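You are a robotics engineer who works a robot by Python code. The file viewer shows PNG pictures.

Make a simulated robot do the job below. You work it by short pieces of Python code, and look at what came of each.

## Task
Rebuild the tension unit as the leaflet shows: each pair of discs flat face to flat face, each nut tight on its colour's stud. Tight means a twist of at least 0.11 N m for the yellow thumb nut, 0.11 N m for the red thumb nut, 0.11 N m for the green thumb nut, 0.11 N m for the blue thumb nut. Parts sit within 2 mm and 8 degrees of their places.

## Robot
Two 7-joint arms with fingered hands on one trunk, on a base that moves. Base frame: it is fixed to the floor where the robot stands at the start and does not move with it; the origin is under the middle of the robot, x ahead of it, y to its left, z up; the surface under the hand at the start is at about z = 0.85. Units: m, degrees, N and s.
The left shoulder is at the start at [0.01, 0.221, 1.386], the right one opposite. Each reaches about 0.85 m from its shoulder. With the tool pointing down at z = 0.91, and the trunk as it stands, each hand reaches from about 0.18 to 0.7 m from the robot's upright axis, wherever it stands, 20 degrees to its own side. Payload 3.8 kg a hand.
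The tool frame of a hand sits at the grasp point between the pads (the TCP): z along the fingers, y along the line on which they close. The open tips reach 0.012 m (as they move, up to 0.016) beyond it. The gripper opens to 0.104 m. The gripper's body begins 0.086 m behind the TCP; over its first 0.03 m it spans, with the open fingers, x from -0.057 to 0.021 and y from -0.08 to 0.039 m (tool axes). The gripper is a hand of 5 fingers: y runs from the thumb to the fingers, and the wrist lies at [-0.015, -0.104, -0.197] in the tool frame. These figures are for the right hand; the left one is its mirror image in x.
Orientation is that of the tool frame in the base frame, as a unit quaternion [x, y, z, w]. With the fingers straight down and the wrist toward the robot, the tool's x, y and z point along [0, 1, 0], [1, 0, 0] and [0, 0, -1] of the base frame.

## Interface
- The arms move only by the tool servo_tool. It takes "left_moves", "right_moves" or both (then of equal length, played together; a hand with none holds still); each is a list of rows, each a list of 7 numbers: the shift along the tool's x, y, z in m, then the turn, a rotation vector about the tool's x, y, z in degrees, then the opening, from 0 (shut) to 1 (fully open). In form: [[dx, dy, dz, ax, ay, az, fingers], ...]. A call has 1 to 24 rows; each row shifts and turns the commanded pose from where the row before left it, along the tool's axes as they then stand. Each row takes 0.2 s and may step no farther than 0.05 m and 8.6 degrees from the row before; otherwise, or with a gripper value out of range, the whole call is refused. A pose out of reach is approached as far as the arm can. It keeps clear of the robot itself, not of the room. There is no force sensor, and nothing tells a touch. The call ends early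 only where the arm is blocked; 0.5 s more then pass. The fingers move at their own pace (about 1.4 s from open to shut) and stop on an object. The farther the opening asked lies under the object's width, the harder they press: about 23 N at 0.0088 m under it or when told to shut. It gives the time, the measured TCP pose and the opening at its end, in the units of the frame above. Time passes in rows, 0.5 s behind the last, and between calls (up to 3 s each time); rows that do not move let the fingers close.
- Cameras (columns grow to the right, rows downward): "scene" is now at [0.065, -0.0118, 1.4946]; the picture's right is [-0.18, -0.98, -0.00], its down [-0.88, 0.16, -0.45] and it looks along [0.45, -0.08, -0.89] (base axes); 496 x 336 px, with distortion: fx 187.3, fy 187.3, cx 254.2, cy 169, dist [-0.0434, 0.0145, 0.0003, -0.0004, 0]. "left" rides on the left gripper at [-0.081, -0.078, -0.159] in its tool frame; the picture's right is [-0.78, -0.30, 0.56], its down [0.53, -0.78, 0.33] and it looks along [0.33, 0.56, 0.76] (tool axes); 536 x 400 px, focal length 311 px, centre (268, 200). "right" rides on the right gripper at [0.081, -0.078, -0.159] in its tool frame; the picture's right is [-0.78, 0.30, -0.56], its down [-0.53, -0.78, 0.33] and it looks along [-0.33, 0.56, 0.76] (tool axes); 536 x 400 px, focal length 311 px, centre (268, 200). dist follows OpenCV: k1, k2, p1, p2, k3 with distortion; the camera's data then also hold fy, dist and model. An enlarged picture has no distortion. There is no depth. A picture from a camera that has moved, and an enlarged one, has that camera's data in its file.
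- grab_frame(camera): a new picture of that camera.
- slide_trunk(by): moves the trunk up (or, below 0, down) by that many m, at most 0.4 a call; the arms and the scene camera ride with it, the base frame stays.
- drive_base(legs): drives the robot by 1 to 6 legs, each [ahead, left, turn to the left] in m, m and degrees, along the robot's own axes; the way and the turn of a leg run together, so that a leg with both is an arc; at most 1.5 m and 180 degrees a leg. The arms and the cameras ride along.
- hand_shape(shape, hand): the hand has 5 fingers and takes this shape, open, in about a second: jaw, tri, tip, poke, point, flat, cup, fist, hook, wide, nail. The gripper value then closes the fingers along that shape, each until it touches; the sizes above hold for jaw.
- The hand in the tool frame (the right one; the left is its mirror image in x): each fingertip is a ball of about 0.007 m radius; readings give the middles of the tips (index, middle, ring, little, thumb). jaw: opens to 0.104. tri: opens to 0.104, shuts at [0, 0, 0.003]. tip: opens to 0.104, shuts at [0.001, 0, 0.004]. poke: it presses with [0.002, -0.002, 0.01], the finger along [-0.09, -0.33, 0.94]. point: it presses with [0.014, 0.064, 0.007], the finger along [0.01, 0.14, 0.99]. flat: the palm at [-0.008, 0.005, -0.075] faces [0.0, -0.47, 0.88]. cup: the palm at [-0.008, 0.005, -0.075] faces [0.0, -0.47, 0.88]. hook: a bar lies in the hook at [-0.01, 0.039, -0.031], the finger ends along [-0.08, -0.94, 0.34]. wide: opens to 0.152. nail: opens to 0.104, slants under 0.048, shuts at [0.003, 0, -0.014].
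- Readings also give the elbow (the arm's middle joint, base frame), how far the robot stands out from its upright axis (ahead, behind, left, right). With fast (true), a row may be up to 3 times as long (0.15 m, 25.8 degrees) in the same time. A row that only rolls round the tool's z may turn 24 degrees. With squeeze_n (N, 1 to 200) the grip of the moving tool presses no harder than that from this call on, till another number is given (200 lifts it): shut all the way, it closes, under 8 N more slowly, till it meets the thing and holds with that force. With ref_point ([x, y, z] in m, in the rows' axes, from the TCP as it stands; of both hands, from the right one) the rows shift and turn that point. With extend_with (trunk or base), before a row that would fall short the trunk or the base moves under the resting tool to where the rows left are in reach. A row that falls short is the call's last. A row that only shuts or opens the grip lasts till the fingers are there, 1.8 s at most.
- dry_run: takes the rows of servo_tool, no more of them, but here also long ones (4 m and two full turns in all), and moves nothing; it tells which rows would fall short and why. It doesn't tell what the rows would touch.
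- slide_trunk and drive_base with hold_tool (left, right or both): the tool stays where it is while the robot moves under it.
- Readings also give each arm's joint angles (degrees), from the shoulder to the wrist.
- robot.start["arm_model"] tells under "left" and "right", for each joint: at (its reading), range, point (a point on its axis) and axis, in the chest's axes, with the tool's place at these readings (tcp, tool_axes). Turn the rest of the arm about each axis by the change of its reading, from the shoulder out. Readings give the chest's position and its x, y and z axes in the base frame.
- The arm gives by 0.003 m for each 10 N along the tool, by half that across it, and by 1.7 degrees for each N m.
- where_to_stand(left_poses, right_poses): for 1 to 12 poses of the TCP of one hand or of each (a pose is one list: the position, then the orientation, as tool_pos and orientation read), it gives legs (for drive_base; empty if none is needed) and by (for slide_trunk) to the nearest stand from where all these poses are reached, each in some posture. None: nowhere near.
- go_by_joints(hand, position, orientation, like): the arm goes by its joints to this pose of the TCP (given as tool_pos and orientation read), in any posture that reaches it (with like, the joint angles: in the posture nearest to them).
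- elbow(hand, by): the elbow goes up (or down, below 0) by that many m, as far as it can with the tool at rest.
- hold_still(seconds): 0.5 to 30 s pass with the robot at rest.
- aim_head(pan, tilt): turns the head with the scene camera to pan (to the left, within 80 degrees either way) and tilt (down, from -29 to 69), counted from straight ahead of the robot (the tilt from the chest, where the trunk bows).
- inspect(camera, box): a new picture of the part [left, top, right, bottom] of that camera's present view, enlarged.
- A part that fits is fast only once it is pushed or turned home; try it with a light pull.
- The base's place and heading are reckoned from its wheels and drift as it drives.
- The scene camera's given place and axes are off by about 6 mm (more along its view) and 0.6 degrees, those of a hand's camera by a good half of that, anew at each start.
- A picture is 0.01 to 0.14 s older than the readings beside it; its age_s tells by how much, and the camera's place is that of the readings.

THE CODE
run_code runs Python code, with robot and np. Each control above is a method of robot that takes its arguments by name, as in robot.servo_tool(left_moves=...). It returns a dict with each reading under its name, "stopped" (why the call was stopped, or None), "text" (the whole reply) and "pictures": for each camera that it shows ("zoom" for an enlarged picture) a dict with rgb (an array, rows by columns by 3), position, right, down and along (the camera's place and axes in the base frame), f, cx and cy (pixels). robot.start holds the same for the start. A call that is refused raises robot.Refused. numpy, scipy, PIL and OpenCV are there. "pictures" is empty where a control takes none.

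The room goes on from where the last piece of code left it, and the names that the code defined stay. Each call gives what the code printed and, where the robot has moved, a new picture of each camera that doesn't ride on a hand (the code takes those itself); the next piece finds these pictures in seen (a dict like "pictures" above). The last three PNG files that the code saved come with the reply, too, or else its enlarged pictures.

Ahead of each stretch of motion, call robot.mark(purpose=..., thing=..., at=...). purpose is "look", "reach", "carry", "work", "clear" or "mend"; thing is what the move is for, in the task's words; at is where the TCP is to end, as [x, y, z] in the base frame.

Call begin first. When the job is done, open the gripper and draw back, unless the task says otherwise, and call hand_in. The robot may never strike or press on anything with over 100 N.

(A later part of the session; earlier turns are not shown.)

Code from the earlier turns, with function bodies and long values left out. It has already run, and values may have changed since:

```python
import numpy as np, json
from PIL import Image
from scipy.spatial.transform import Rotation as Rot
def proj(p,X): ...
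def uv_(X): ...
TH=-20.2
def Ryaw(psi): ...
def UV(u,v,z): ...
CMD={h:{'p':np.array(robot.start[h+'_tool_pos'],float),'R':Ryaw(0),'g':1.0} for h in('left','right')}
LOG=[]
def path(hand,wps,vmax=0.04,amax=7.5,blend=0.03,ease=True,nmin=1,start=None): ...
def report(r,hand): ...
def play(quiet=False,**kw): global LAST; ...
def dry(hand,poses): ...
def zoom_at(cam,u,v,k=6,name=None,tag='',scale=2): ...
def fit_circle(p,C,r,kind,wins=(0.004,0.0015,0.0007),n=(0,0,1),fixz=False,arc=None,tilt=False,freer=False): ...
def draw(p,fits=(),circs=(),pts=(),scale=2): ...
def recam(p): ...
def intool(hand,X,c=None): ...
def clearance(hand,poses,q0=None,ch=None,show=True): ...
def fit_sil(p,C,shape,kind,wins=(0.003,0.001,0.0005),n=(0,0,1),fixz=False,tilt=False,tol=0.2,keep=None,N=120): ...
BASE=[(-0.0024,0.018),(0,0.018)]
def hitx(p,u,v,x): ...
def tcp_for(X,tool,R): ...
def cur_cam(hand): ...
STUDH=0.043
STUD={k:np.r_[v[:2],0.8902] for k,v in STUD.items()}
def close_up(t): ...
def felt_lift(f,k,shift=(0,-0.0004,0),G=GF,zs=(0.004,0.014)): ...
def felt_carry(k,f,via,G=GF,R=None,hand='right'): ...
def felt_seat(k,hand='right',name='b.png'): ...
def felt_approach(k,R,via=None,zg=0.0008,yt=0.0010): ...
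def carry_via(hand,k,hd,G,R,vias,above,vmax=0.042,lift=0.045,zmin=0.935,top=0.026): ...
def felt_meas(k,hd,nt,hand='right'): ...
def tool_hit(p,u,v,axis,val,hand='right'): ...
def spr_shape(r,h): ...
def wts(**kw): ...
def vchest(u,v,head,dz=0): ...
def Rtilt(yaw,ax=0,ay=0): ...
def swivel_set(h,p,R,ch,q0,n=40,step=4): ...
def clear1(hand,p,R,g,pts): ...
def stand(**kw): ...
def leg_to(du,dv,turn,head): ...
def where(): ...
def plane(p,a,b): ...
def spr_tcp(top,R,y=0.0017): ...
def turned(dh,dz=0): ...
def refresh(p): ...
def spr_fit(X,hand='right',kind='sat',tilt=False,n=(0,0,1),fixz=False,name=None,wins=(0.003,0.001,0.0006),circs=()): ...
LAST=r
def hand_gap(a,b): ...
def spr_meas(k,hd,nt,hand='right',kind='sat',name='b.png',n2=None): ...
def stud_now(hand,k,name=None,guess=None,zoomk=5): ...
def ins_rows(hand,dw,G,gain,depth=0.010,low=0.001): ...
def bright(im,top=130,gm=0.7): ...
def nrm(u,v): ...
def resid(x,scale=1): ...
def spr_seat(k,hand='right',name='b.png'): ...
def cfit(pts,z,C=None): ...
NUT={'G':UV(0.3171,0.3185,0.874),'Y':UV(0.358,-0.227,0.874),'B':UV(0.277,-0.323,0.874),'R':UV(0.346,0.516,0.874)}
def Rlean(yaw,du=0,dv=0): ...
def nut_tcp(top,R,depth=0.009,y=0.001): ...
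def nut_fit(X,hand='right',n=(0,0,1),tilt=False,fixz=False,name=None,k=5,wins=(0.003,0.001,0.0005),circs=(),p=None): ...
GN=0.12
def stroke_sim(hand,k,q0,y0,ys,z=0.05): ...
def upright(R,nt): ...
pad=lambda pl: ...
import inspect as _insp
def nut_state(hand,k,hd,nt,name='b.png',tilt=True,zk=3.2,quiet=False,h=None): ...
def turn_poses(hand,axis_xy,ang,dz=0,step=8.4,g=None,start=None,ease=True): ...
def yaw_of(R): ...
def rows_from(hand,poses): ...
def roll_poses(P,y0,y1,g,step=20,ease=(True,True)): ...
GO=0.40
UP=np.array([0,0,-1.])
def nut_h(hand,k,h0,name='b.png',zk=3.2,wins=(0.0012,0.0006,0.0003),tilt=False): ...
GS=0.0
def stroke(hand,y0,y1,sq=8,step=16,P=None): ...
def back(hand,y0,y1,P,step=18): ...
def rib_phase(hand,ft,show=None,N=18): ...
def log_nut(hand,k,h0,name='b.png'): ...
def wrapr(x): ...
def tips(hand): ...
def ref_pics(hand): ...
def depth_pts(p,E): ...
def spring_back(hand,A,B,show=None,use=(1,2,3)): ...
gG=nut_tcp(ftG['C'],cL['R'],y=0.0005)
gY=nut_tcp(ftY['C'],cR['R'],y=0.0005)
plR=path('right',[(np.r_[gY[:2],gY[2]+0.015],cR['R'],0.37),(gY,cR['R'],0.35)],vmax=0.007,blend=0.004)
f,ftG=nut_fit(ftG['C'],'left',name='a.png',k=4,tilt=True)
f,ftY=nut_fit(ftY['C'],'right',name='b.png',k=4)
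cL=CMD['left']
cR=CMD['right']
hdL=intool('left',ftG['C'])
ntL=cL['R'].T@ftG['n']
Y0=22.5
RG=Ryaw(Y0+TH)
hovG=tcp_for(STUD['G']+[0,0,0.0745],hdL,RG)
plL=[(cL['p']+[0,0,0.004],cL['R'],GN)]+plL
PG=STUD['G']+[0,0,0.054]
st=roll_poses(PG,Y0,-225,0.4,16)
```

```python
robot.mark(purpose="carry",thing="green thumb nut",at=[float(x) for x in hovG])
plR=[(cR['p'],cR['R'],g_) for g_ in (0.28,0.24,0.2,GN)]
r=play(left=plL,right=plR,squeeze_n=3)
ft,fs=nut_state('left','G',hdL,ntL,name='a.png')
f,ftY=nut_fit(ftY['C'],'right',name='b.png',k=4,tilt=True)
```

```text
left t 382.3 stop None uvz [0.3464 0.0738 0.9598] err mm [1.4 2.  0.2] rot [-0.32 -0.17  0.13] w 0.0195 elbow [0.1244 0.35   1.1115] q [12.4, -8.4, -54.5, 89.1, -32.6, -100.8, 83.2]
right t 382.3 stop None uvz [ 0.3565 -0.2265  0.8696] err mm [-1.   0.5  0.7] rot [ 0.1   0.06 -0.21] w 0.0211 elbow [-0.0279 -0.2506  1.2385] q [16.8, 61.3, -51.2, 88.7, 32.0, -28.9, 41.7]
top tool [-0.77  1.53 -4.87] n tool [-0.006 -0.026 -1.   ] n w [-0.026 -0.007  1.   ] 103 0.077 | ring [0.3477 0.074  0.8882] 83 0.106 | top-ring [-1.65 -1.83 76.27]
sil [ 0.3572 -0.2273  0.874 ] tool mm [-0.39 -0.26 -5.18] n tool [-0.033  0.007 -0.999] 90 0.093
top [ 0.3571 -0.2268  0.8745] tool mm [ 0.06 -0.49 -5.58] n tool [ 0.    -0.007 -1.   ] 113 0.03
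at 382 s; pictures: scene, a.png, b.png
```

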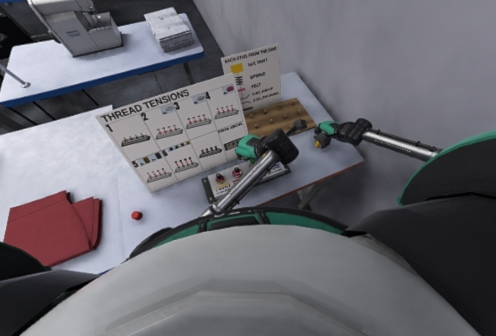

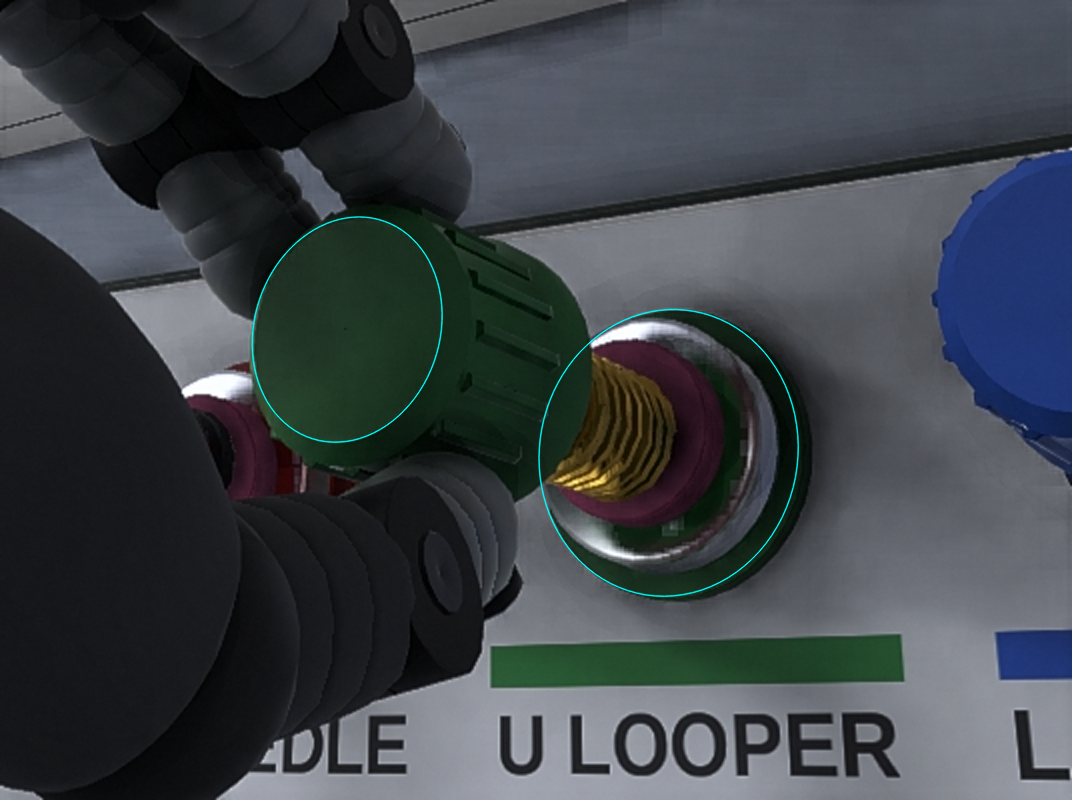

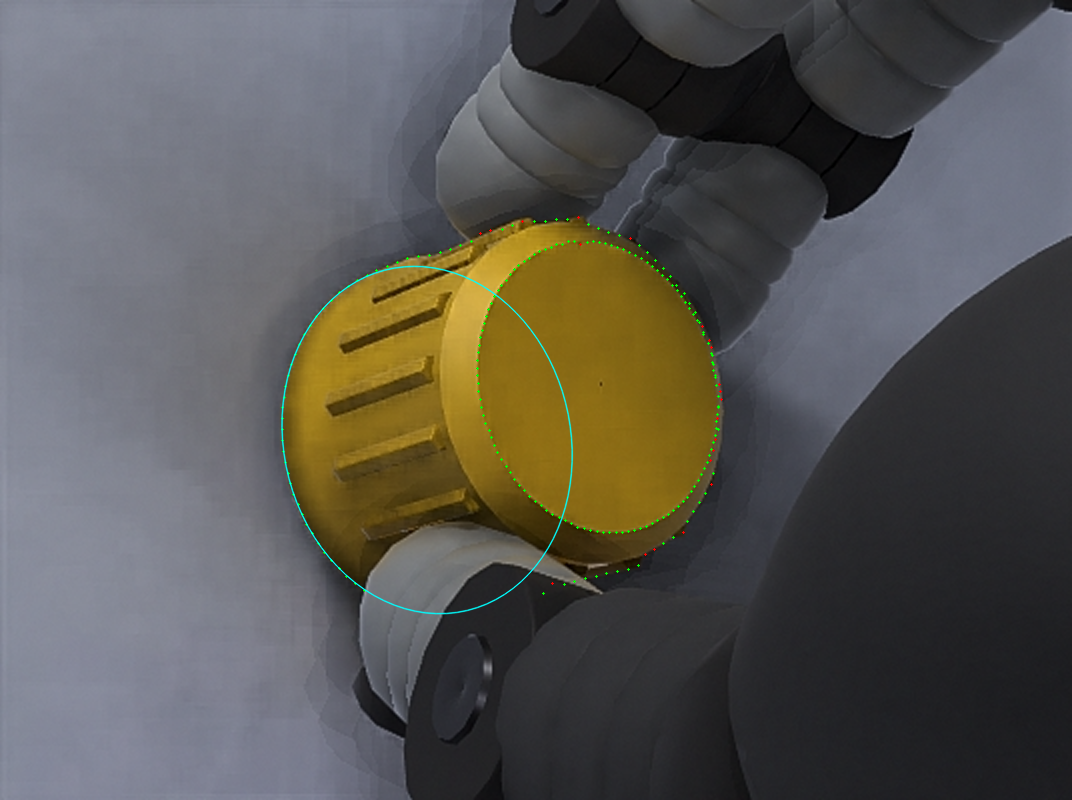

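```python
q=proj(cur_cam('left'),STUD['G']+[0,0,0.008]); p2=recam(zoom_at('left',*q,5))
for kind in ('sat','rgb'):
    f_=fit_sil(p2,fs['C'],BASE,kind,wins=(0.001,0.0005)); print(kind,uv_(f_['C']),f_['ni'],f_['rms'])
    f2=fit_sil(p2,np.r_[fs['C'][:2],0.8902],BASE,kind,wins=(0.002,0.001,0.0005),fixz=True); print(kind,'fixz',uv_(f2['C']),f2['ni'],f2['rms'])
Image.fromarray(draw(p2,[f_])).save('a.png')
```

```text
sat [0.3477 0.0741 0.8879] 84 0.1058385317247501
sat fixz [0.3473 0.0732 0.8902] 74 0.07632619706004568
rgb [0.3469 0.0722 0.8907] 89 0.06176530624924289
rgb fixz [0.347  0.0724 0.8902] 86 0.06366914754228917
at 382 s; pictures: a.png
```

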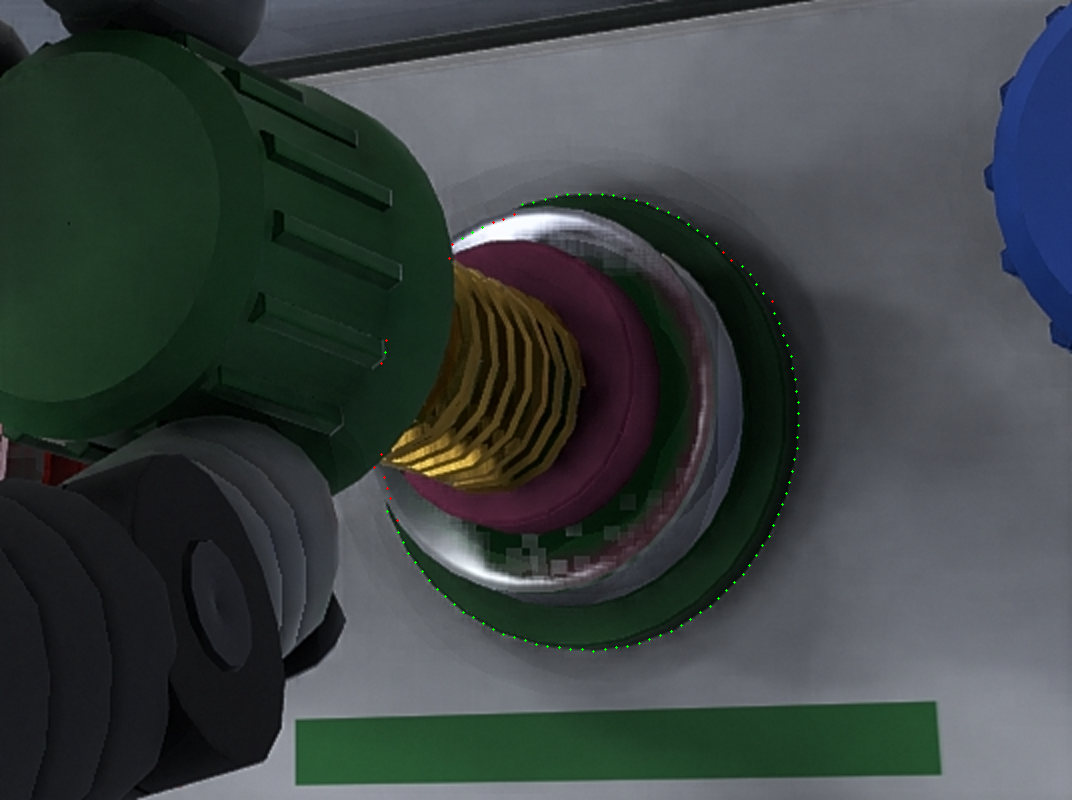

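```python
def ring_now(hand,k,guess=None):
    X=STUD[k] if guess is None else guess
    q=proj(cur_cam(hand),X+[0,0,0.008]); p2=recam(zoom_at(hand,*q,5))
    f=fit_sil(p2,X,BASE,'sat',wins=(0.004,0.002,0.001),fixz=True)
    return fit_sil(p2,f['C'],BASE,'sat' if k in 'YB' else 'rgb',wins=(0.001,0.0006,0.0004))
for fn in (nut_h,nut_state):
    s_=_insp.getsource(fn)
    s_=s_.replace("    q=proj(cur_cam(hand),STUD[k]+[0,0,0.008]); p2=recam(zoom_at(hand,*q,5))\n    fs=fit_sil(p2,STUD[k],BASE,'sat',wins=(0.004,0.002,0.001,0.0005))\n","    fs=ring_now(hand,k)\n")
    assert 'ring_now' in s_; exec(s_)
ft,fs=nut_state('left','G',hdL,ntL,name=None,tilt=False)
c=CMD['left']; hole=ft['C']-0.024*ft['n']; dw=fs['C']+[0,0,STUDH]-hole; print(dw*1000)
cc=c['p']+np.r_[dw[:2],0]*0.7; gap=-dw[2]
robot.mark(purpose="carry",thing="green thumb nut",at=[float(x) for x in cc-[0,0,gap+0.0063]])
r=play(left=[(cc-[0,0,z],c['R'],GN) for z in (gap-0.004,gap-0.0015,gap+0.0005,gap+0.0025,gap+0.0048,gap+0.0063)])
ft,fs=nut_state('left','G',hdL,ntL,name='a.png')
```

```text
top tool [-0.6   1.62 -4.43] n tool [-0.004 -0.006 -1.   ] n w [-0.005 -0.005  1.   ] 103 0.043 | ring [0.3469 0.0722 0.8907] 91 0.064 | top-ring [-0.21 -0.26 73.37]
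[ 0.078   0.1453 -6.3701]
left t 383.9 stop None uvz [0.3472 0.0729 0.9475] err mm [2.1 1.  0.5] rot [-0.24 -0.25  0.13] w 0.0195 elbow [0.1546 0.3616 1.1139] q [18.8, -4.2, -61.3, 87.2, -23.1, -102.3, 90.6]
top tool [-0.77  1.7  -4.7 ] n tool [-0.045 -0.034 -0.998] n w [-0.033 -0.047  0.998] 95 0.075 | ring [0.3462 0.073  0.8894] 81 0.06 | top-ring [ 0.27 -1.32 62.29]
at 384 s; pictures: scene, a.png
```

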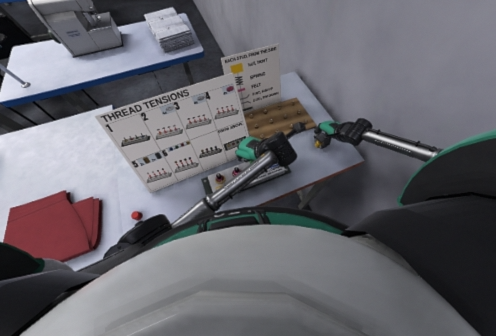

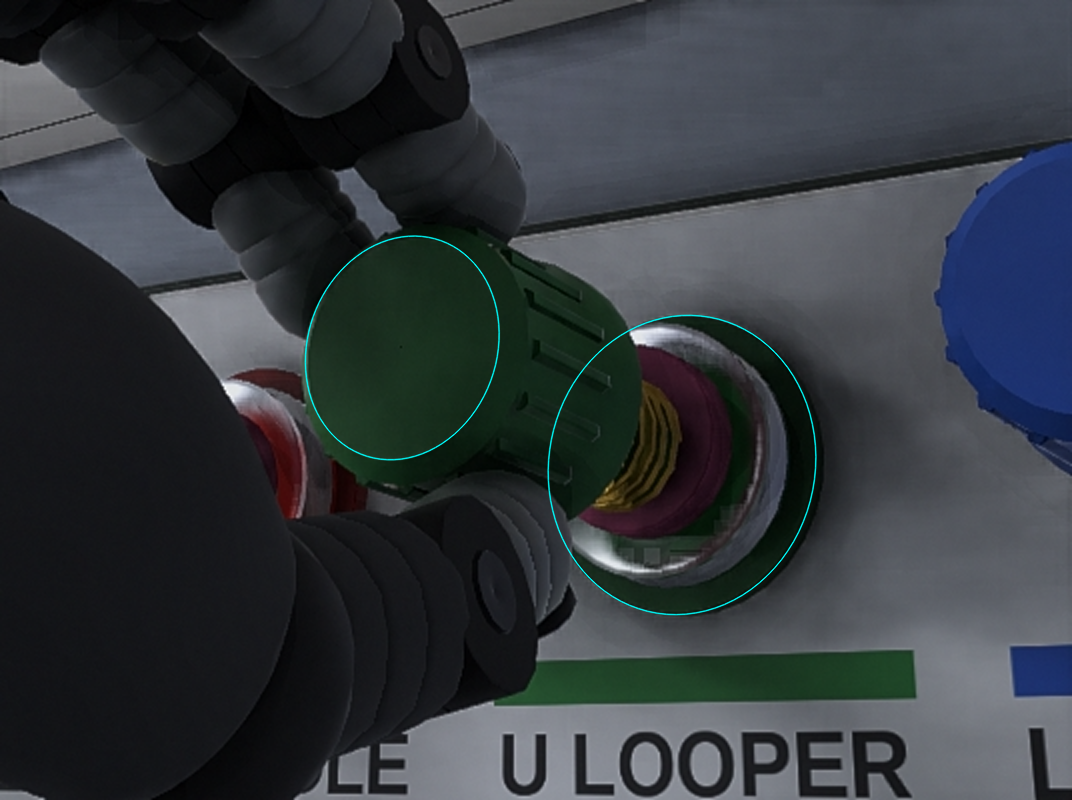

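```python
c=CMD['left']
for i in range(2):
    X=c['p']+c['R']@hdL; q=proj(cur_cam('left'),X-[0,0,0.008]); p=recam(zoom_at('left',*q,6))
    ps_=[p]+[recam(zoom_at('left',*q,6)) for _ in range(3)]
    p=dict(p); p['rgb']=np.clip(np.mean([a['rgb'].astype(float) for a in ps_],0)*2.2,0,255).astype(np.uint8); p.pop('feat',None)
    for tl in (False,True):
        ft=fit_circle(p,X,0.011,'rgb',wins=(0.0008,0.0005,0.0003),tilt=tl)
        print(tl,(intool('left',ft['C'])*1000).round(2),(c['R'].T@ft['n']).round(3),ft['ni'],round(ft['rms'],3))
    fs=ring_now('left','G'); print(uv_(fs['C']),fs['ni'],fs['rms'],(ft['C']-fs['C'])*1000)
Image.fromarray(draw(p,[ft],circs=[(ft['C']-0.024*ft['n'],0.0143,ft['n'])])).save('a.png')
Image.fromarray(draw(fs['pic'],[fs])).save('b.png')
```

```text
False [-3.25 -0.5  -9.21] [ 0.  0. -1.] 99 0.079
True [-0.88  1.6  -4.92] [-0.043 -0.033 -0.999] 101 0.079
[0.3462 0.073  0.8894] 79 0.055288585275927095 [ 0.1772 -1.447  62.5197]
False [-3.35 -0.58 -9.37] [ 0.  0. -1.] 95 0.079
True [-0.85  1.63 -4.86] [-0.043 -0.033 -0.999] 103 0.082
[0.3462 0.073  0.8893] 81 0.05965904887702695 [ 0.1869 -1.4229 62.5075]
at 384 s; pictures: a.png, b.png
```

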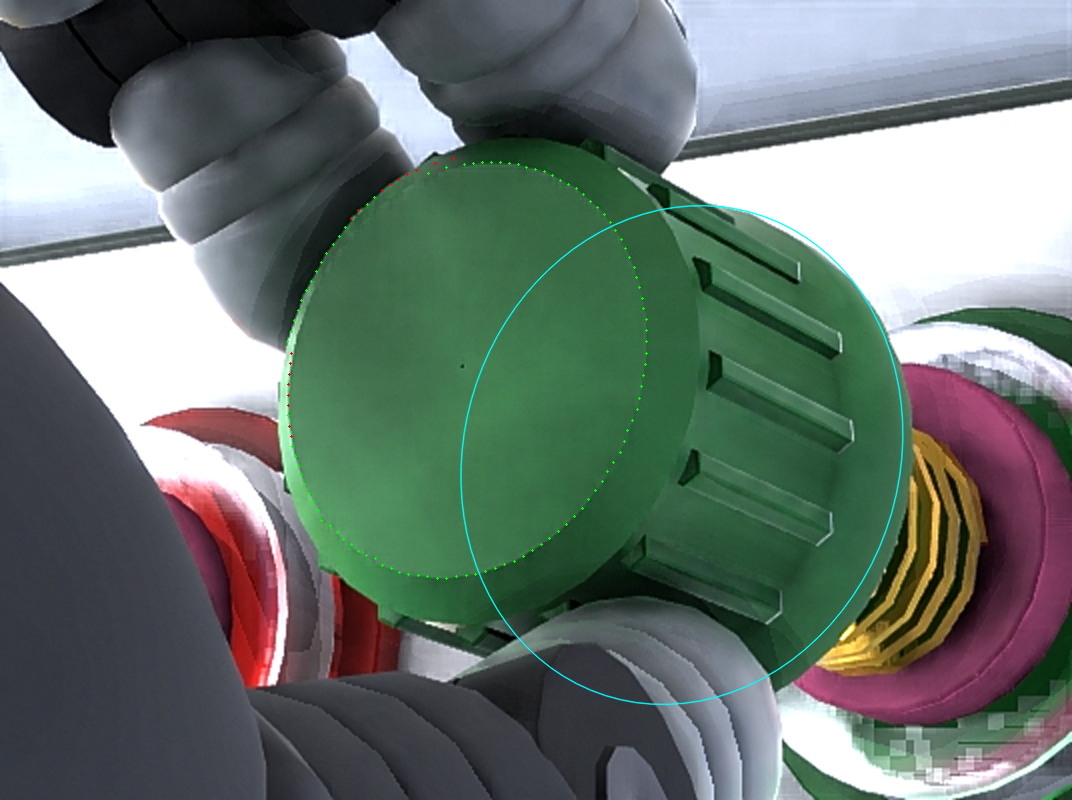

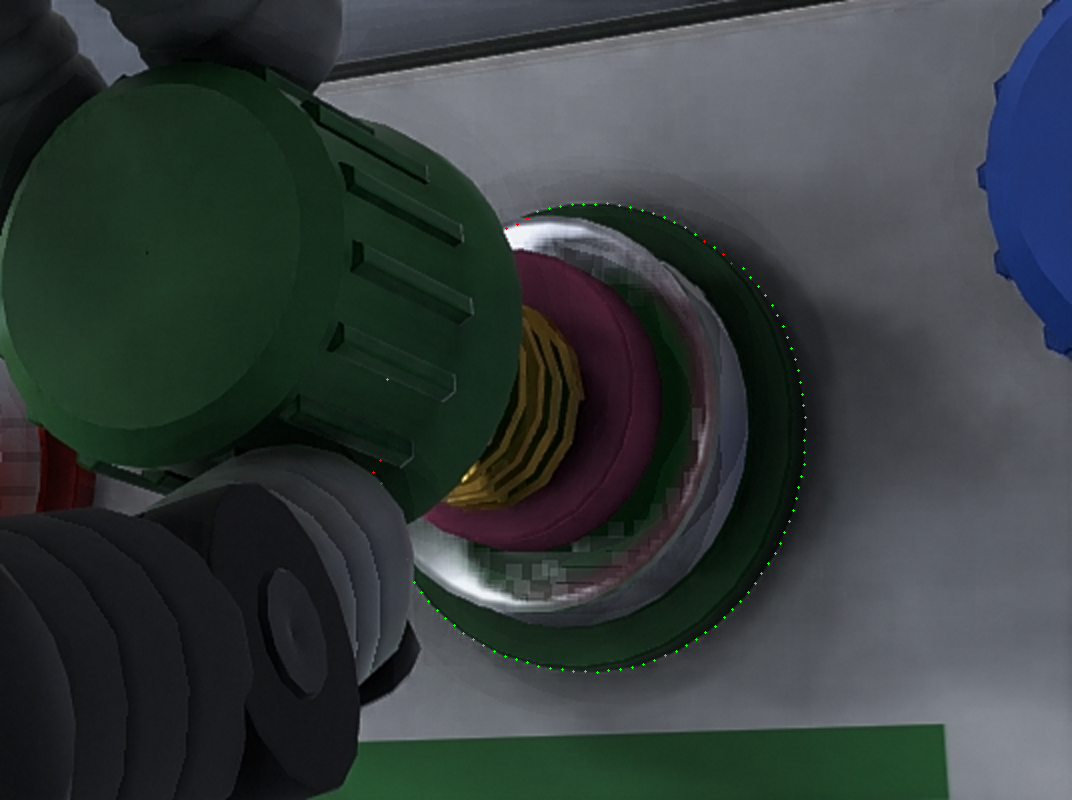

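```python
def play_ref(hand,poses,ref,**kw):
    global LAST
    ref=np.array(ref,float)
    for i in range(0,len(poses),24):
        p,R=CMD[hand]['p'],CMD[hand]['R']; rows=[]
        for p2,R2,g in poses[i:i+24]:
            r_=np.r_[R.T@(p2+R2@ref-p-R@ref),Rot.from_matrix(R.T@R2).as_rotvec(degrees=True)]; r_[np.abs(r_)<1e-9]=0
            rows.append([float(x) for x in (*r_,g)]); p,R=p2,R2
        r=robot.servo_tool(**{hand+'_moves':rows},ref_point=[float(x) for x in ref],**kw); LAST=r
        CMD[hand]={'p':p.copy(),'R':R.copy(),'g':g}
        LOG.append(({h:dict(CMD[h]) for h in CMD},{k:v for k,v in r.items() if k!='pictures'}))
        if r['stopped']: print('STOPPED',r['text']); break
    report(r,hand); return r
c=CMD['left']; hd=np.array([-0.0006,0.0016,-0.0046])
AX=UV(0.3465,0.0724,0)
p0=tcp_for(np.r_[AX[:2],(c['p']+c['R']@hd)[2]-0.0008],hd,c['R']); print((p0-c['p'])*1000)
st={'p':p0,'R':c['R'],'g':GN}
ps=[(p0,c['R'],GN)]+turn_poses('left',AX,-90,dz=-0.0005,start=st)
robot.mark(purpose="work",thing="green thumb nut",at=[float(x) for x in ps[-1][0]])
dry('left',ps)
r=play(left=ps)
ft,fs=nut_state('left','G',hd,UP,name='a.png')
ft,fs=nut_h('left','G',0.061,name=None)
```

```text
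[-0.1085  0.4824 -0.8   ]
every row is in reach
left fingertips at the last pose, as now bent (base frame): [[0.345, -0.067, 0.943], [0.363, -0.067, 0.943], [0.378, -0.043, 1.008], [0.39, -0.041, 1.013], [0.352, -0.031, 0.944]]
left t 386.8 stop None uvz [0.3495 0.074  0.947 ] err mm [ 3.1 -0.1  1.3] rot [-0.22 -0.46 -0.01] w 0.0181 elbow [0.2506 0.4987 1.1766] q [37.6, 26.6, -74.0, 101.6, 32.4, -52.6, 17.4]
top tool [-0.98  1.9  -3.85] n tool [ 0.003 -0.002 -1.   ] n w [0.002 0.002 1.   ] 103 0.036 | ring [0.346  0.072  0.8889] 88 0.045 | top-ring [ 0.24 -0.13 60.64]
top tool [-1.01  1.88 -3.9 ] n w [0. 0. 1.] 102 0.035 | ring [0.346  0.072  0.8888] 88 0.05 | top-ring [ 0.2  -0.1  60.74] h by ray 61.03
at 387 s; pictures: scene, a.png
```

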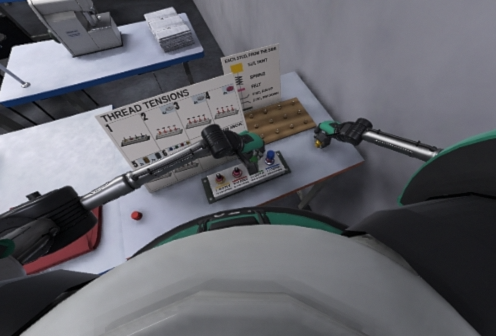

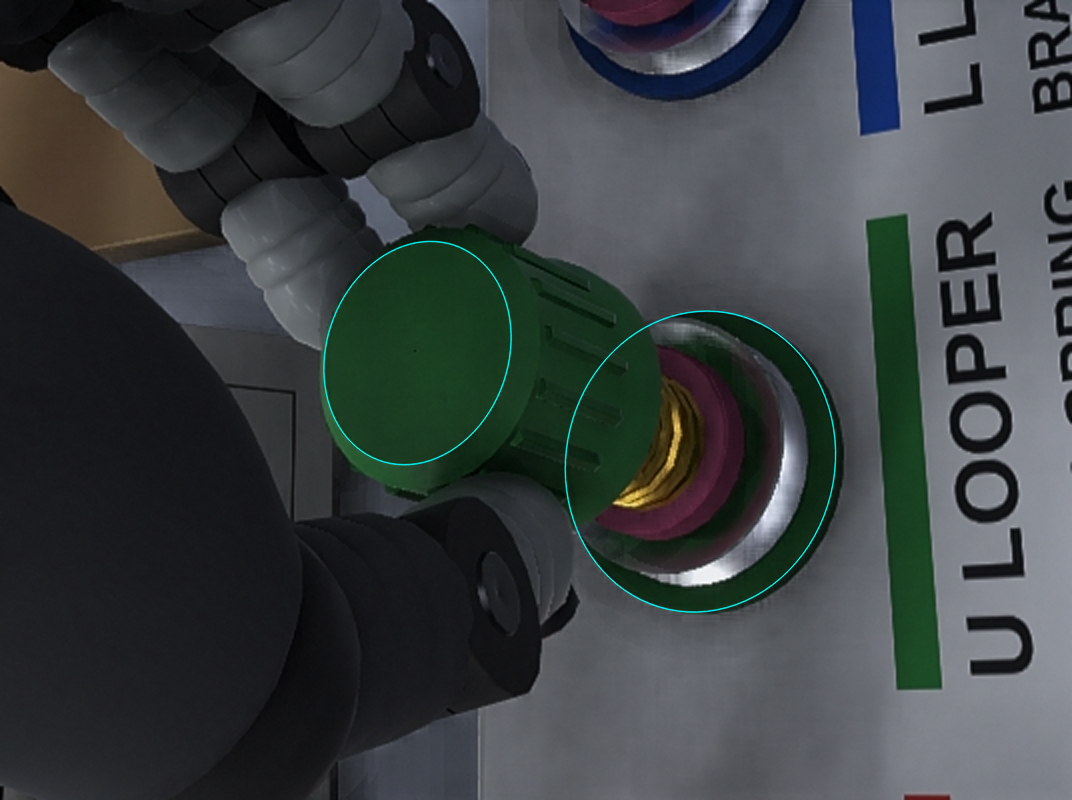

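```python
c=CMD['left']; cR=CMD['right']
ref=np.r_[intool('left',np.r_[UV(0.3463,0.072,0)[:2],c['p'][2]])[:2],0]; print(ref*1000)
AX=c['p']+c['R']@ref
ps=turn_poses('left',AX,-157.5,dz=0,step=15)
print(len(ps)); t=dry('left',ps); b=clearance('left',ps); print(min(hand_gap(q_,(cR['p'],cR['R'],0.2)) for q_ in ps))
if 'every row' in t and b['L1'][0]>0.03:
    try:
        r=play_ref('left',ps,ref)
    except robot.Refused as e:
        print('refused',e)
    h,ph,ft,fs=log_nut('left','G',0.0603,name='a.png')
    print(LAST['text'].split('left joints allow')[-1][:60])
```

```text
[-0.9378  1.893   0.    ]
12
every row is in reach
left fingertips at the last pose, as now bent (base frame): [[0.353, -0.035, 0.942], [0.337, -0.042, 0.943], [0.332, -0.07, 1.008], [0.321, -0.075, 1.013], [0.359, -0.071, 0.944]]
left clear {'wall': (0.318, 11, 29), 'L1': (0.057, 11, 26), 'L2': (0.249, 11, 26), 'ik': 0.0031} q end [  61.  -19.  -90.   31.   80. -106. -159.]
0.10021174260077362
left t 389.5 stop None uvz [0.3489 0.0701 0.9459] err mm [1.9 0.1 0.2] rot [-0.05  0.22  0.02] w 0.02 elbow [0.2547 0.2496 1.2641] q [62.2, -22.1, -93.1, 25.4, 83.3, -105.5, -161.6]
top tool [-0.53  2.38 -4.62] n w [0. 0. 1.] 91 0.042 | ring [0.345  0.0723 0.8891] 90 0.064 | top-ring [ 0.53 -0.42 61.2 ] h by ray 60.33
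G yaw 135 h 61.2 rib 5.8 strength 0.39
 a turn about the tool's z of: [0.0, -260.0]
trunk travel le
at 389 s; pictures: scene, a.png
```

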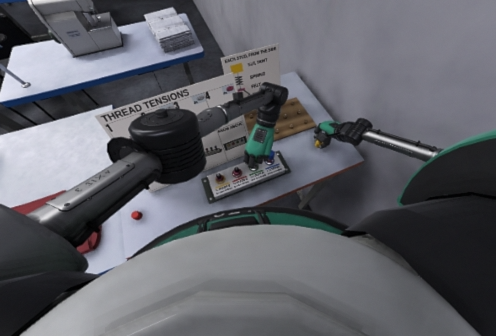

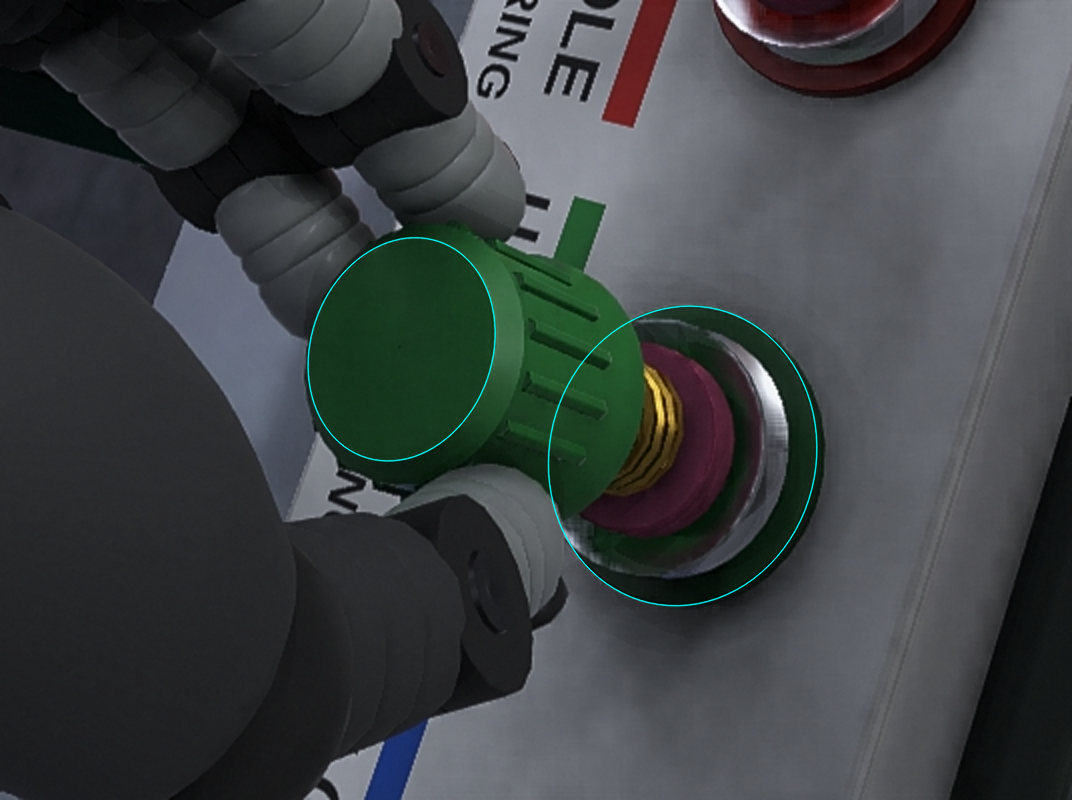

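```python
def nut_h(hand,k,h0,name='b.png',zk=3.2,wins=(0.0012,0.0006,0.0003),tilt=False):
    fs=ring_now(hand,k); X=fs['C']+[0,0,h0]
    q=proj(cur_cam(hand),X-[0,0,0.008]); p=recam(zoom_at(hand,*q,5))
    ft=fit_circle(p,X,0.011,'rgb',wins=wins,tilt=tilt)
    o=p['position']; d=ft['C']-o; t=np.dot(fs['C'][:2]-o[:2],d[:2])/np.dot(d[:2],d[:2]); hl=(o+t*d-fs['C'])[2]
    raw=(ft['C']-fs['C']); ft['hl']=hl; ft['C']=o+t*d
    print('top tool',(intool(hand,ft['C'])*1000).round(2),ft['ni'],round(ft['rms'],3),'| ring',uv_(fs['C']),fs['ni'],round(fs['rms'],3),'| free fit',(raw*1000).round(2),'h by ray',round(hl*1000,2))
    if name:
        q=proj(cur_cam(hand),STUD[k]+[0,0,0.035]); p3=recam(zoom_at(hand,*q,zk))
        Image.fromarray(draw(p3,[],circs=[(ft['C'],0.011,ft['n']),(fs['C'],0.018)])).save(name)
    return ft,fs
def run_down(hand,k,ycur,ya,yb,n,h,axis,sq=8,zoff=-0.0075):
    for i in range(n):
        P=np.r_[axis[:2],axis[2]+h+zoff]
        r=back(hand,ycur,ya,P)
        if r['stopped']: break
        r=stroke(hand,ya,yb,sq=sq); ycur=yb
        h0=h; h,ph,ft,fs=log_nut(hand,k,h-(ya-yb)/360e3); T=tips(hand)
        print('   drop',round((h0-h)*1000,2),'expected',round((ya-yb)/360,2))
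        if r['stopped'] or h0-h<0.0003 or abs(T[4,0])>4 or h<0.0578: break
    return ycur,h,ph,ft,fs
h=0.06035
AXG=UV(0.3462,0.0722,0.8895)
ps=[(CMD['left']['p'],CMD['left']['R'],GO),(AXG+[0,0,h-0.0075],Ryaw(-218+TH),GO)]+roll_poses(AXG+[0,0,h-0.0075],-218,22.5,GO,18,(False,True)); t=dry('left',ps)
if 'every row' in t:
    ycur,h,ph,ft,fs=run_down('left','G',-225,22.5,-222.5,2,h,AXG)
```

```text
every row is in reach
left fingertips at the last pose, as now bent (base frame): [[0.371, -0.06, 0.939], [0.369, -0.042, 0.939], [0.345, -0.027, 1.004], [0.344, -0.015, 1.009], [0.334, -0.051, 0.94]]
left t 394.4 stop None uvz [0.3481 0.0733 0.9431] err mm [1.9 1.1 0.7] rot [-0.24 -0.09  0.21] w 0.042 elbow [0.1788 0.372  1.1242] q [23.7, -1.9, -66.0, 86.3, -16.4, -103.3, 95.3]
left t 399.5 stop None uvz [0.3475 0.0736 0.9428] err mm [1.3 1.4 0.4] rot [ 0.06  0.25 -0.01] w 0.0209 elbow [0.2575 0.2551 1.2619] q [62.9, -21.2, -96.5, 25.9, 88.2, -104.0, -159.5]
top tool [ 2.06  0.9  -6.62] 92 0.034 | ring [0.3441 0.0714 0.8893] 80 0.068 | free fit [ 0.23 -0.16 60.03] h by ray 59.68
G yaw 137 h 59.68 rib 12.4 strength 0.47
   idx [-7.4 14.5  5. ] mid [ 8.8 16.2  3.1] th [  1.2 -19.1   1.3]
   drop 0.67 expected 0.68
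left t 404.4 stop None uvz [0.3481 0.073  0.9432] err mm [1.9 0.8 1.5] rot [-0.08 -0.24 -0.03] w 0.0413 elbow [0.1842 0.3692 1.1268] q [25.3, -1.3, -67.7, 86.1, -14.3, -103.6, 96.9]
left t 409.6 stop None uvz [0.3478 0.0731 0.9426] err mm [1.6 0.9 0.9] rot [-0.28  0.17 -0.01] w 0.0179 elbow [0.2576 0.2519 1.2646] q [63.3, -20.5, -98.1, 27.3, 90.1, -103.3, -158.8]
top tool [ 1.35  0.56 -6.3 ] 105 0.046 | ring [0.3449 0.0719 0.8892] 80 0.059 | free fit [ 0.14 -0.42 59.12] h by ray 58.77
G yaw 137 h 58.77 rib 14.8 strength 0.46
   idx [-9.  15.6  4.3] mid [ 8.3 14.6  3.5] th [  1.  -18.9   2.2]
   drop 0.9 expected 0.68
at 410 s; pictures: scene, b.png
```

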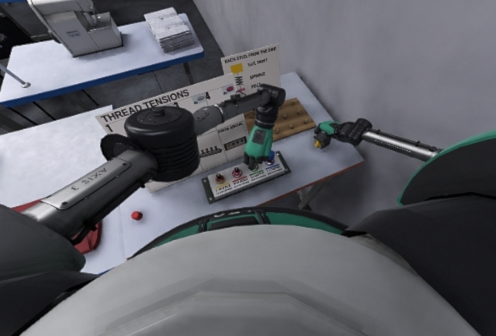

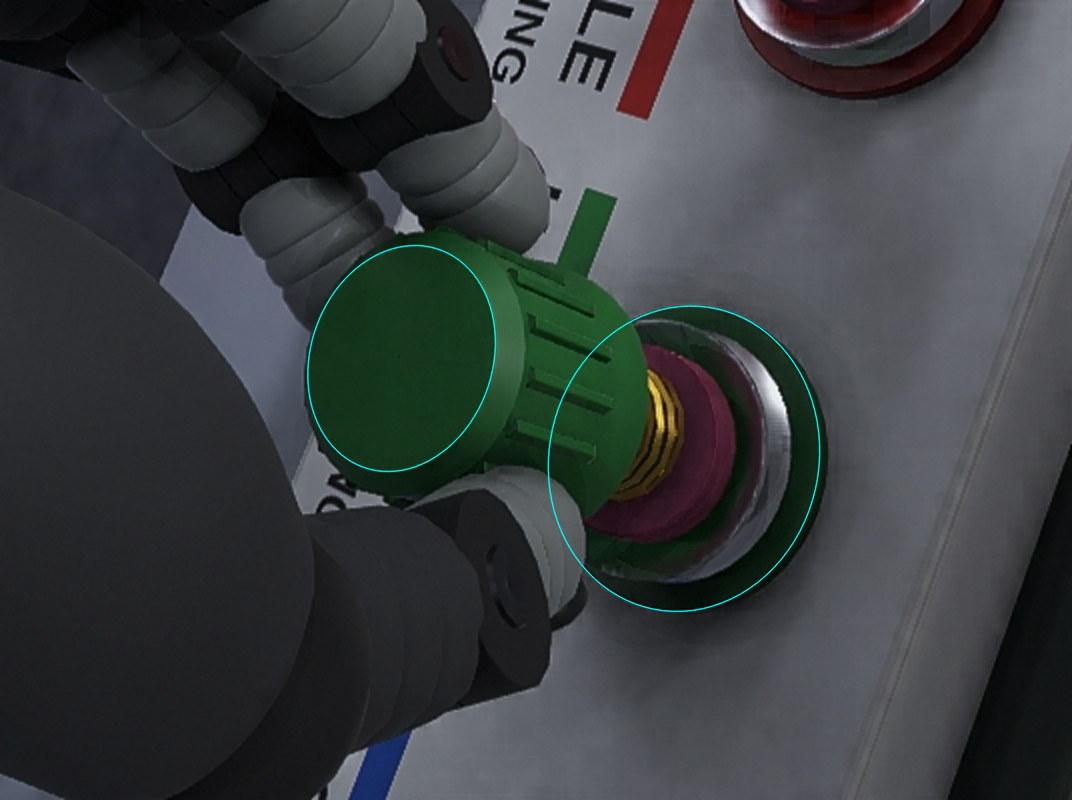

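```python
AXG=UV(0.3455,0.0721,0.8893)
ycur,h,ph,ft,fs=run_down('left','G',ycur,22.5,-222.5,2,h,AXG)
```

```text
left t 414.5 stop None uvz [0.3477 0.0737 0.942 ] err mm [2.2 1.6 1.4] rot [ 0.   -0.16  0.45] w 0.0412 elbow [0.1884 0.3709 1.1298] q [27.1, -0.8, -69.6, 85.8, -11.6, -104.2, 99.0]
left t 419.7 stop None uvz [0.3497 0.0738 0.9399] err mm [ 4.2  1.7 -0.7] rot [ 0.    0.   -0.12] w 0.0181 elbow [0.2533 0.2481 1.2673] q [63.6, -22.2, -100.5, 24.4, 92.1, -102.9, -160.1]
top tool [ 1.95  1.22 -6.88] 106 0.038 | ring [0.3433 0.0715 0.8895] 84 0.064 | free fit [ 0.35 -0.17 58.46] h by ray 57.95
G yaw 137 h 57.95 rib 15.9 strength 0.49
   idx [-9.2 15.8  3.9] mid [ 8.7 15.6  3.8] th [  1.5 -18.3   2.5]
   drop 0.83 expected 0.68
left t 424.6 stop None uvz [0.3483 0.0737 0.9418] err mm [2.8 1.6 2.1] rot [-0.16 -0.17  0.45] w 0.0414 elbow [0.1817 0.369  1.1271] q [24.8, -1.5, -67.4, 85.8, -14.7, -103.4, 96.8]
left t 430.0 stop None uvz [0.3471 0.0729 0.9412] err mm [1.6 0.8 1.5] rot [ 0.08  0.14 -0.12] w 0.019 elbow [0.2533 0.2483 1.2652] q [62.5, -22.1, -97.0, 24.3, 88.2, -103.6, -160.2]
top tool [ 0.1   0.67 -7.09] 108 0.031 | ring [0.3449 0.0725 0.8895] 80 0.059 | free fit [ 0.17 -0.1  57.62] h by ray 57.37
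G yaw 137 h 57.37 rib 20.5 strength 0.51
   idx [-8.8 16.3  4.4] mid [ 8.8 14.4  4.6] th [  0.7 -18.4   2.3]
   drop 0.58 expected 0.68
at 430 s; pictures: scene, b.png
```

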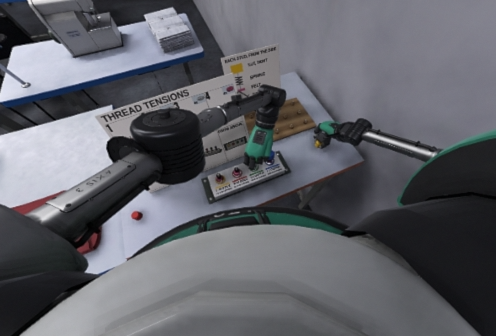

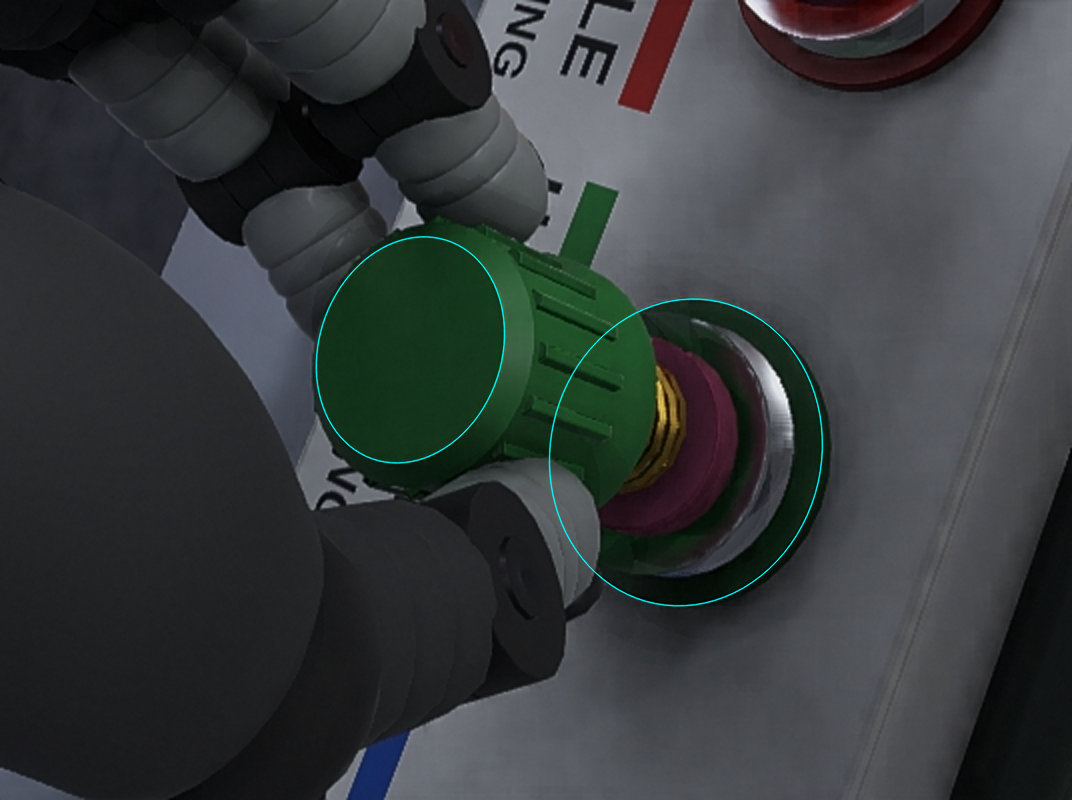

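```python
REF=np.array([-0.0015,0.0003,0])
def last_grip(hand,k,ycur,ya,axis,h,sq=12):
    P=np.r_[axis[:2],axis[2]+h-0.008]-Ryaw(ya+TH)@REF
    back(hand,ycur,ya,P)
def tighten(hand,k,segs,h,sq=12,first=True):
    ph=None; lag=0; tot=0
    for i,a in enumerate(segs):
        c=CMD[hand]; AX=c['p']+c['R']@REF
        if i==0:
            h,ph,ft,fs=log_nut(hand,k,h,name=None)
        ps=([(c['p'],c['R'],GS)] if (i==0 and first) else [])+turn_poses(hand,AX,-a,step=15,g=GS)
        r=play_ref(hand,ps,REF,squeeze_n=sq); tot+=a
        ph0=ph; h,ph,ft,fs=log_nut(hand,k,h,name='b.png'); T=tips(hand); sl=wrapr(ph-ph0+a); xn=intool(hand,ft['C'])[0]*1000
        print('   turned',tot,'rib slip',round(sl,1),'thumb x',round(T[4,0],1),'nut x',round(xn,1))
        if r['stopped'] or abs(sl)>5 or T[4,0]<-3: break
    return yaw_of(CMD[hand]['R']),h,ph,ft,fs
AXG=UV(0.3458,0.0723,0.8894)
last_grip('left','G',ycur,22.5,AXG,h)
ycur,h,ph,ft,fs=tighten('left','G',[56,34,34,34,34,34],h)
```

```text
left t 434.9 stop None uvz [0.3481 0.0743 0.9404] err mm [3.2 0.7 1.6] rot [-0.16 -0.17  0.29] w 0.0417 elbow [0.1882 0.3728 1.1291] q [26.4, -0.4, -69.4, 86.3, -12.4, -103.8, 98.8]
top tool [-0.84  1.25 -7.05] 108 0.048 | ring [0.3462 0.0734 0.8886] 87 0.066 | free fit [-0.2  -0.58 57.94] h by ray 57.19
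G yaw 22 h 57.19 rib 18.7 strength 0.62
left t 437.6 stop None uvz [0.349  0.0748 0.9402] err mm [2.6 1.1 1.4] rot [-0.18 -0.18  0.28] w 0.019 elbow [0.2401 0.4725 1.1539] q [34.6, 21.1, -77.4, 102.8, 6.5, -69.9, 60.2]
top tool [-1.52  1.31 -7.72] 113 0.028 | ring [0.3466 0.0719 0.8891] 88 0.055 | free fit [-0.26 -0.14 57.71] h by ray 57.41
G yaw -34 h 57.41 rib 13.4 strength 0.62
   idx [-9.5 16.   3.8] mid [ 8.4 15.4  3.5] th [ -0.1 -19.1   3.5]
   turned 56 rib slip 5.7 thumb x -0.1 nut x -1.5
at 438 s; pictures: scene, b.png
```

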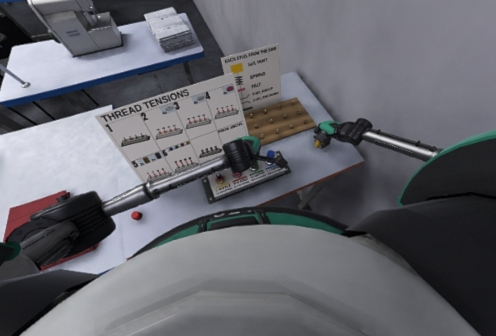

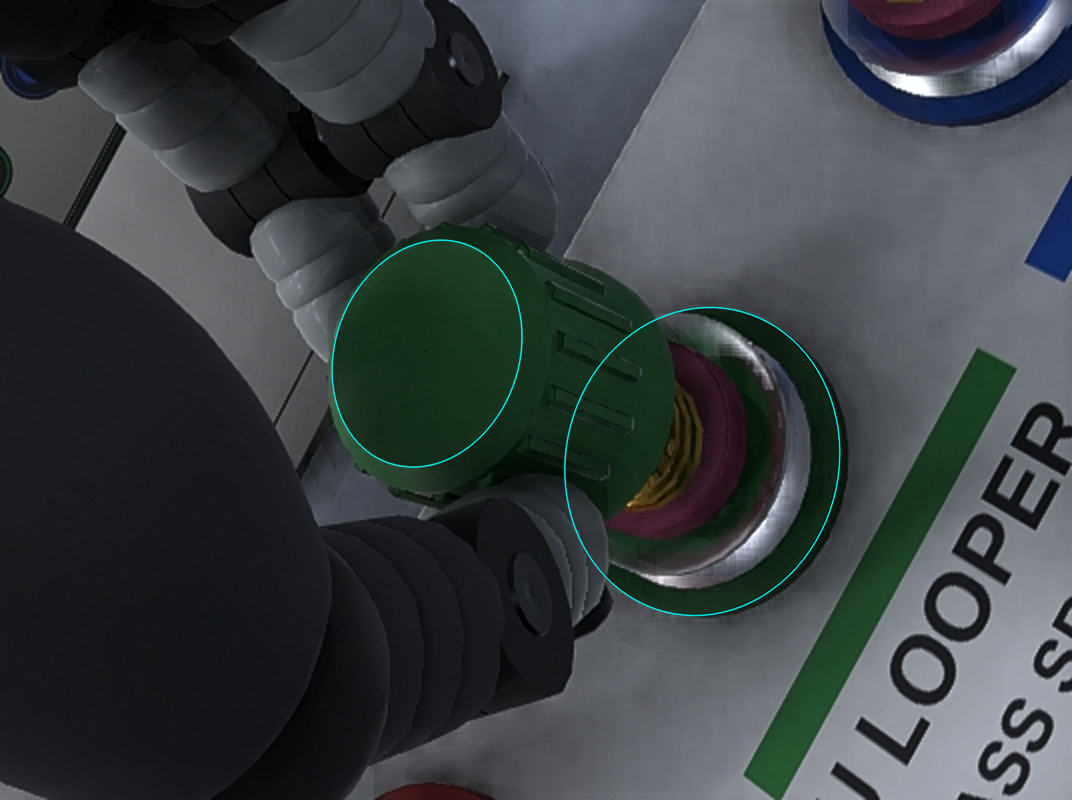

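```python
def tighten(hand,k,segs,h,sq=12,first=True,ph=None):
    tot=0
    if ph is None: h,ph,ft,fs=log_nut(hand,k,h,name=None)
    for i,a in enumerate(segs):
        c=CMD[hand]; AX=c['p']+c['R']@REF
        ps=([(c['p'],c['R'],GS)] if (i==0 and first) else [])+turn_poses(hand,AX,-a,step=15,g=GS)
        r=play_ref(hand,ps,REF,squeeze_n=sq); tot+=a
        ph0=ph; h,ph,ft,fs=log_nut(hand,k,h,name='b.png'); T=tips(hand); sl=wrapr(ph-ph0+a); xn=intool(hand,ft['C'])[0]*1000
        print('   turned',tot,'rib slip',round(sl,1),'thumb x',round(T[4,0],1),'nut x',round(xn,1))
        if r['stopped'] or abs(sl)>(8 if (i==0 and first) else 5) or T[4,0]<-3: break
    return yaw_of(CMD[hand]['R']),h,ph,ft,fs
ycur,h,ph,ft,fs=tighten('left','G',[34,34,34,34,34],h,first=False,ph=ph)
```

```text
left t 439.5 stop None uvz [0.3495 0.0735 0.9404] err mm [2.4 0.3 1.6] rot [-0.11 -0.35  0.45] w 0.0195 elbow [0.2732 0.4965 1.1975] q [46.0, 27.7, -84.1, 100.6, 33.4, -48.1, 25.9]
top tool [-1.36  1.32 -7.6 ] 107 0.038 | ring [0.3463 0.0713 0.8889] 90 0.06 | free fit [ 0.08  0.08 57.45] h by ray 57.45
G yaw -68 h 57.45 rib 2.8 strength 0.52
   idx [-9.2 16.4  3.6] mid [ 8.1 15.   2.9] th [ -0.1 -19.1   3.5]
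   turned 34 rib slip 0.8 thumb x -0.1 nut x -1.4
left t 440.7 stop None uvz [0.3495 0.0733 0.9398] err mm [2.2 1.  1. ] rot [-0.55  0.16  0.38] w 0.0195 elbow [0.3093 0.4768 1.2337] q [56.9, 25.5, -90.8, 89.1, 78.5, -41.2, -31.3]
top tool [-1.73  1.64 -7.76] 104 0.031 | ring [0.3454 0.0711 0.889 ] 85 0.049 | free fit [-0.12 -0.21 57.32] h by ray 57.56
G yaw -102 h 57.56 rib 15.3 strength 0.45
   idx [-9.2 16.4  3.6] mid [ 8.3 14.7  3.8] th [  0.7 -17.9   2.7]
   turned 68 rib slip 1.6 thumb x 0.7 nut x -1.7
left t 442.0 stop None uvz [0.3487 0.0702 0.9402] err mm [ 1.6 -1.2  1.4] rot [-0.45  0.15  0.2 ] w 0.0179 elbow [0.3139 0.4244 1.2347] q [58.3, 15.1, -87.7, 71.3, 100.3, -61.9, -78.3]
top tool [-1.33  1.3  -7.49] 109 0.038 | ring [0.3451 0.0715 0.8888] 84 0.042 | free fit [-0.04 -0.33 56.99] h by ray 57.42
G yaw -136 h 57.42 rib 3.4 strength 0.48
   idx [-8.5 16.8  4. ] mid [ 8.3 14.7  3.8] th [  1.6 -17.9   2.9]
   turned 102 rib slip -0.4 thumb x 1.6 nut x -1.3
left t 443.3 stop None uvz [0.3466 0.0716 0.9405] err mm [0.2 0.7 1.7] rot [-0.48  0.04  0.46] w 0.0188 elbow [0.3027 0.3516 1.2425] q [60.8, 0.6, -88.4, 51.1, 102.2, -83.7, -110.6]
top tool [-0.84  0.81 -7.23] 92 0.024 | ring [0.3452 0.0717 0.8888] 87 0.054 | free fit [ 0.18 -0.16 57.31] h by ray 57.23
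G yaw 190 h 57.23 rib 15.3 strength 0.46
   idx [-8.5 16.8  4. ] mid [ 9.3 14.   4. ] th [  1.4 -18.8   2.5]
   turned 136 rib slip 0.9 thumb x 1.4 nut x -0.8
left t 444.5 stop None uvz [0.347  0.0716 0.9404] err mm [1.5 0.8 1.6] rot [0.   0.   0.22] w 0.0184 elbow [0.2709 0.2726 1.2603] q [62.7, -16.3, -93.9, 29.5, 95.4, -99.2, -143.2]
top tool [-0.96  1.14 -6.56] 90 0.043 | ring [0.3448 0.0721 0.8886] 83 0.056 | free fit [ 0.89  0.1  57.88] h by ray 56.68
G yaw 156 h 56.68 rib 6.2 strength 0.48
   idx [-7.6 16.3  3.4] mid [ 9.3 14.   4. ] th [ -0.3 -18.8   3.8]
   turned 170 rib slip 2.4 thumb x -0.3 nut x -1.0
at 445 s; pictures: scene, b.png
```

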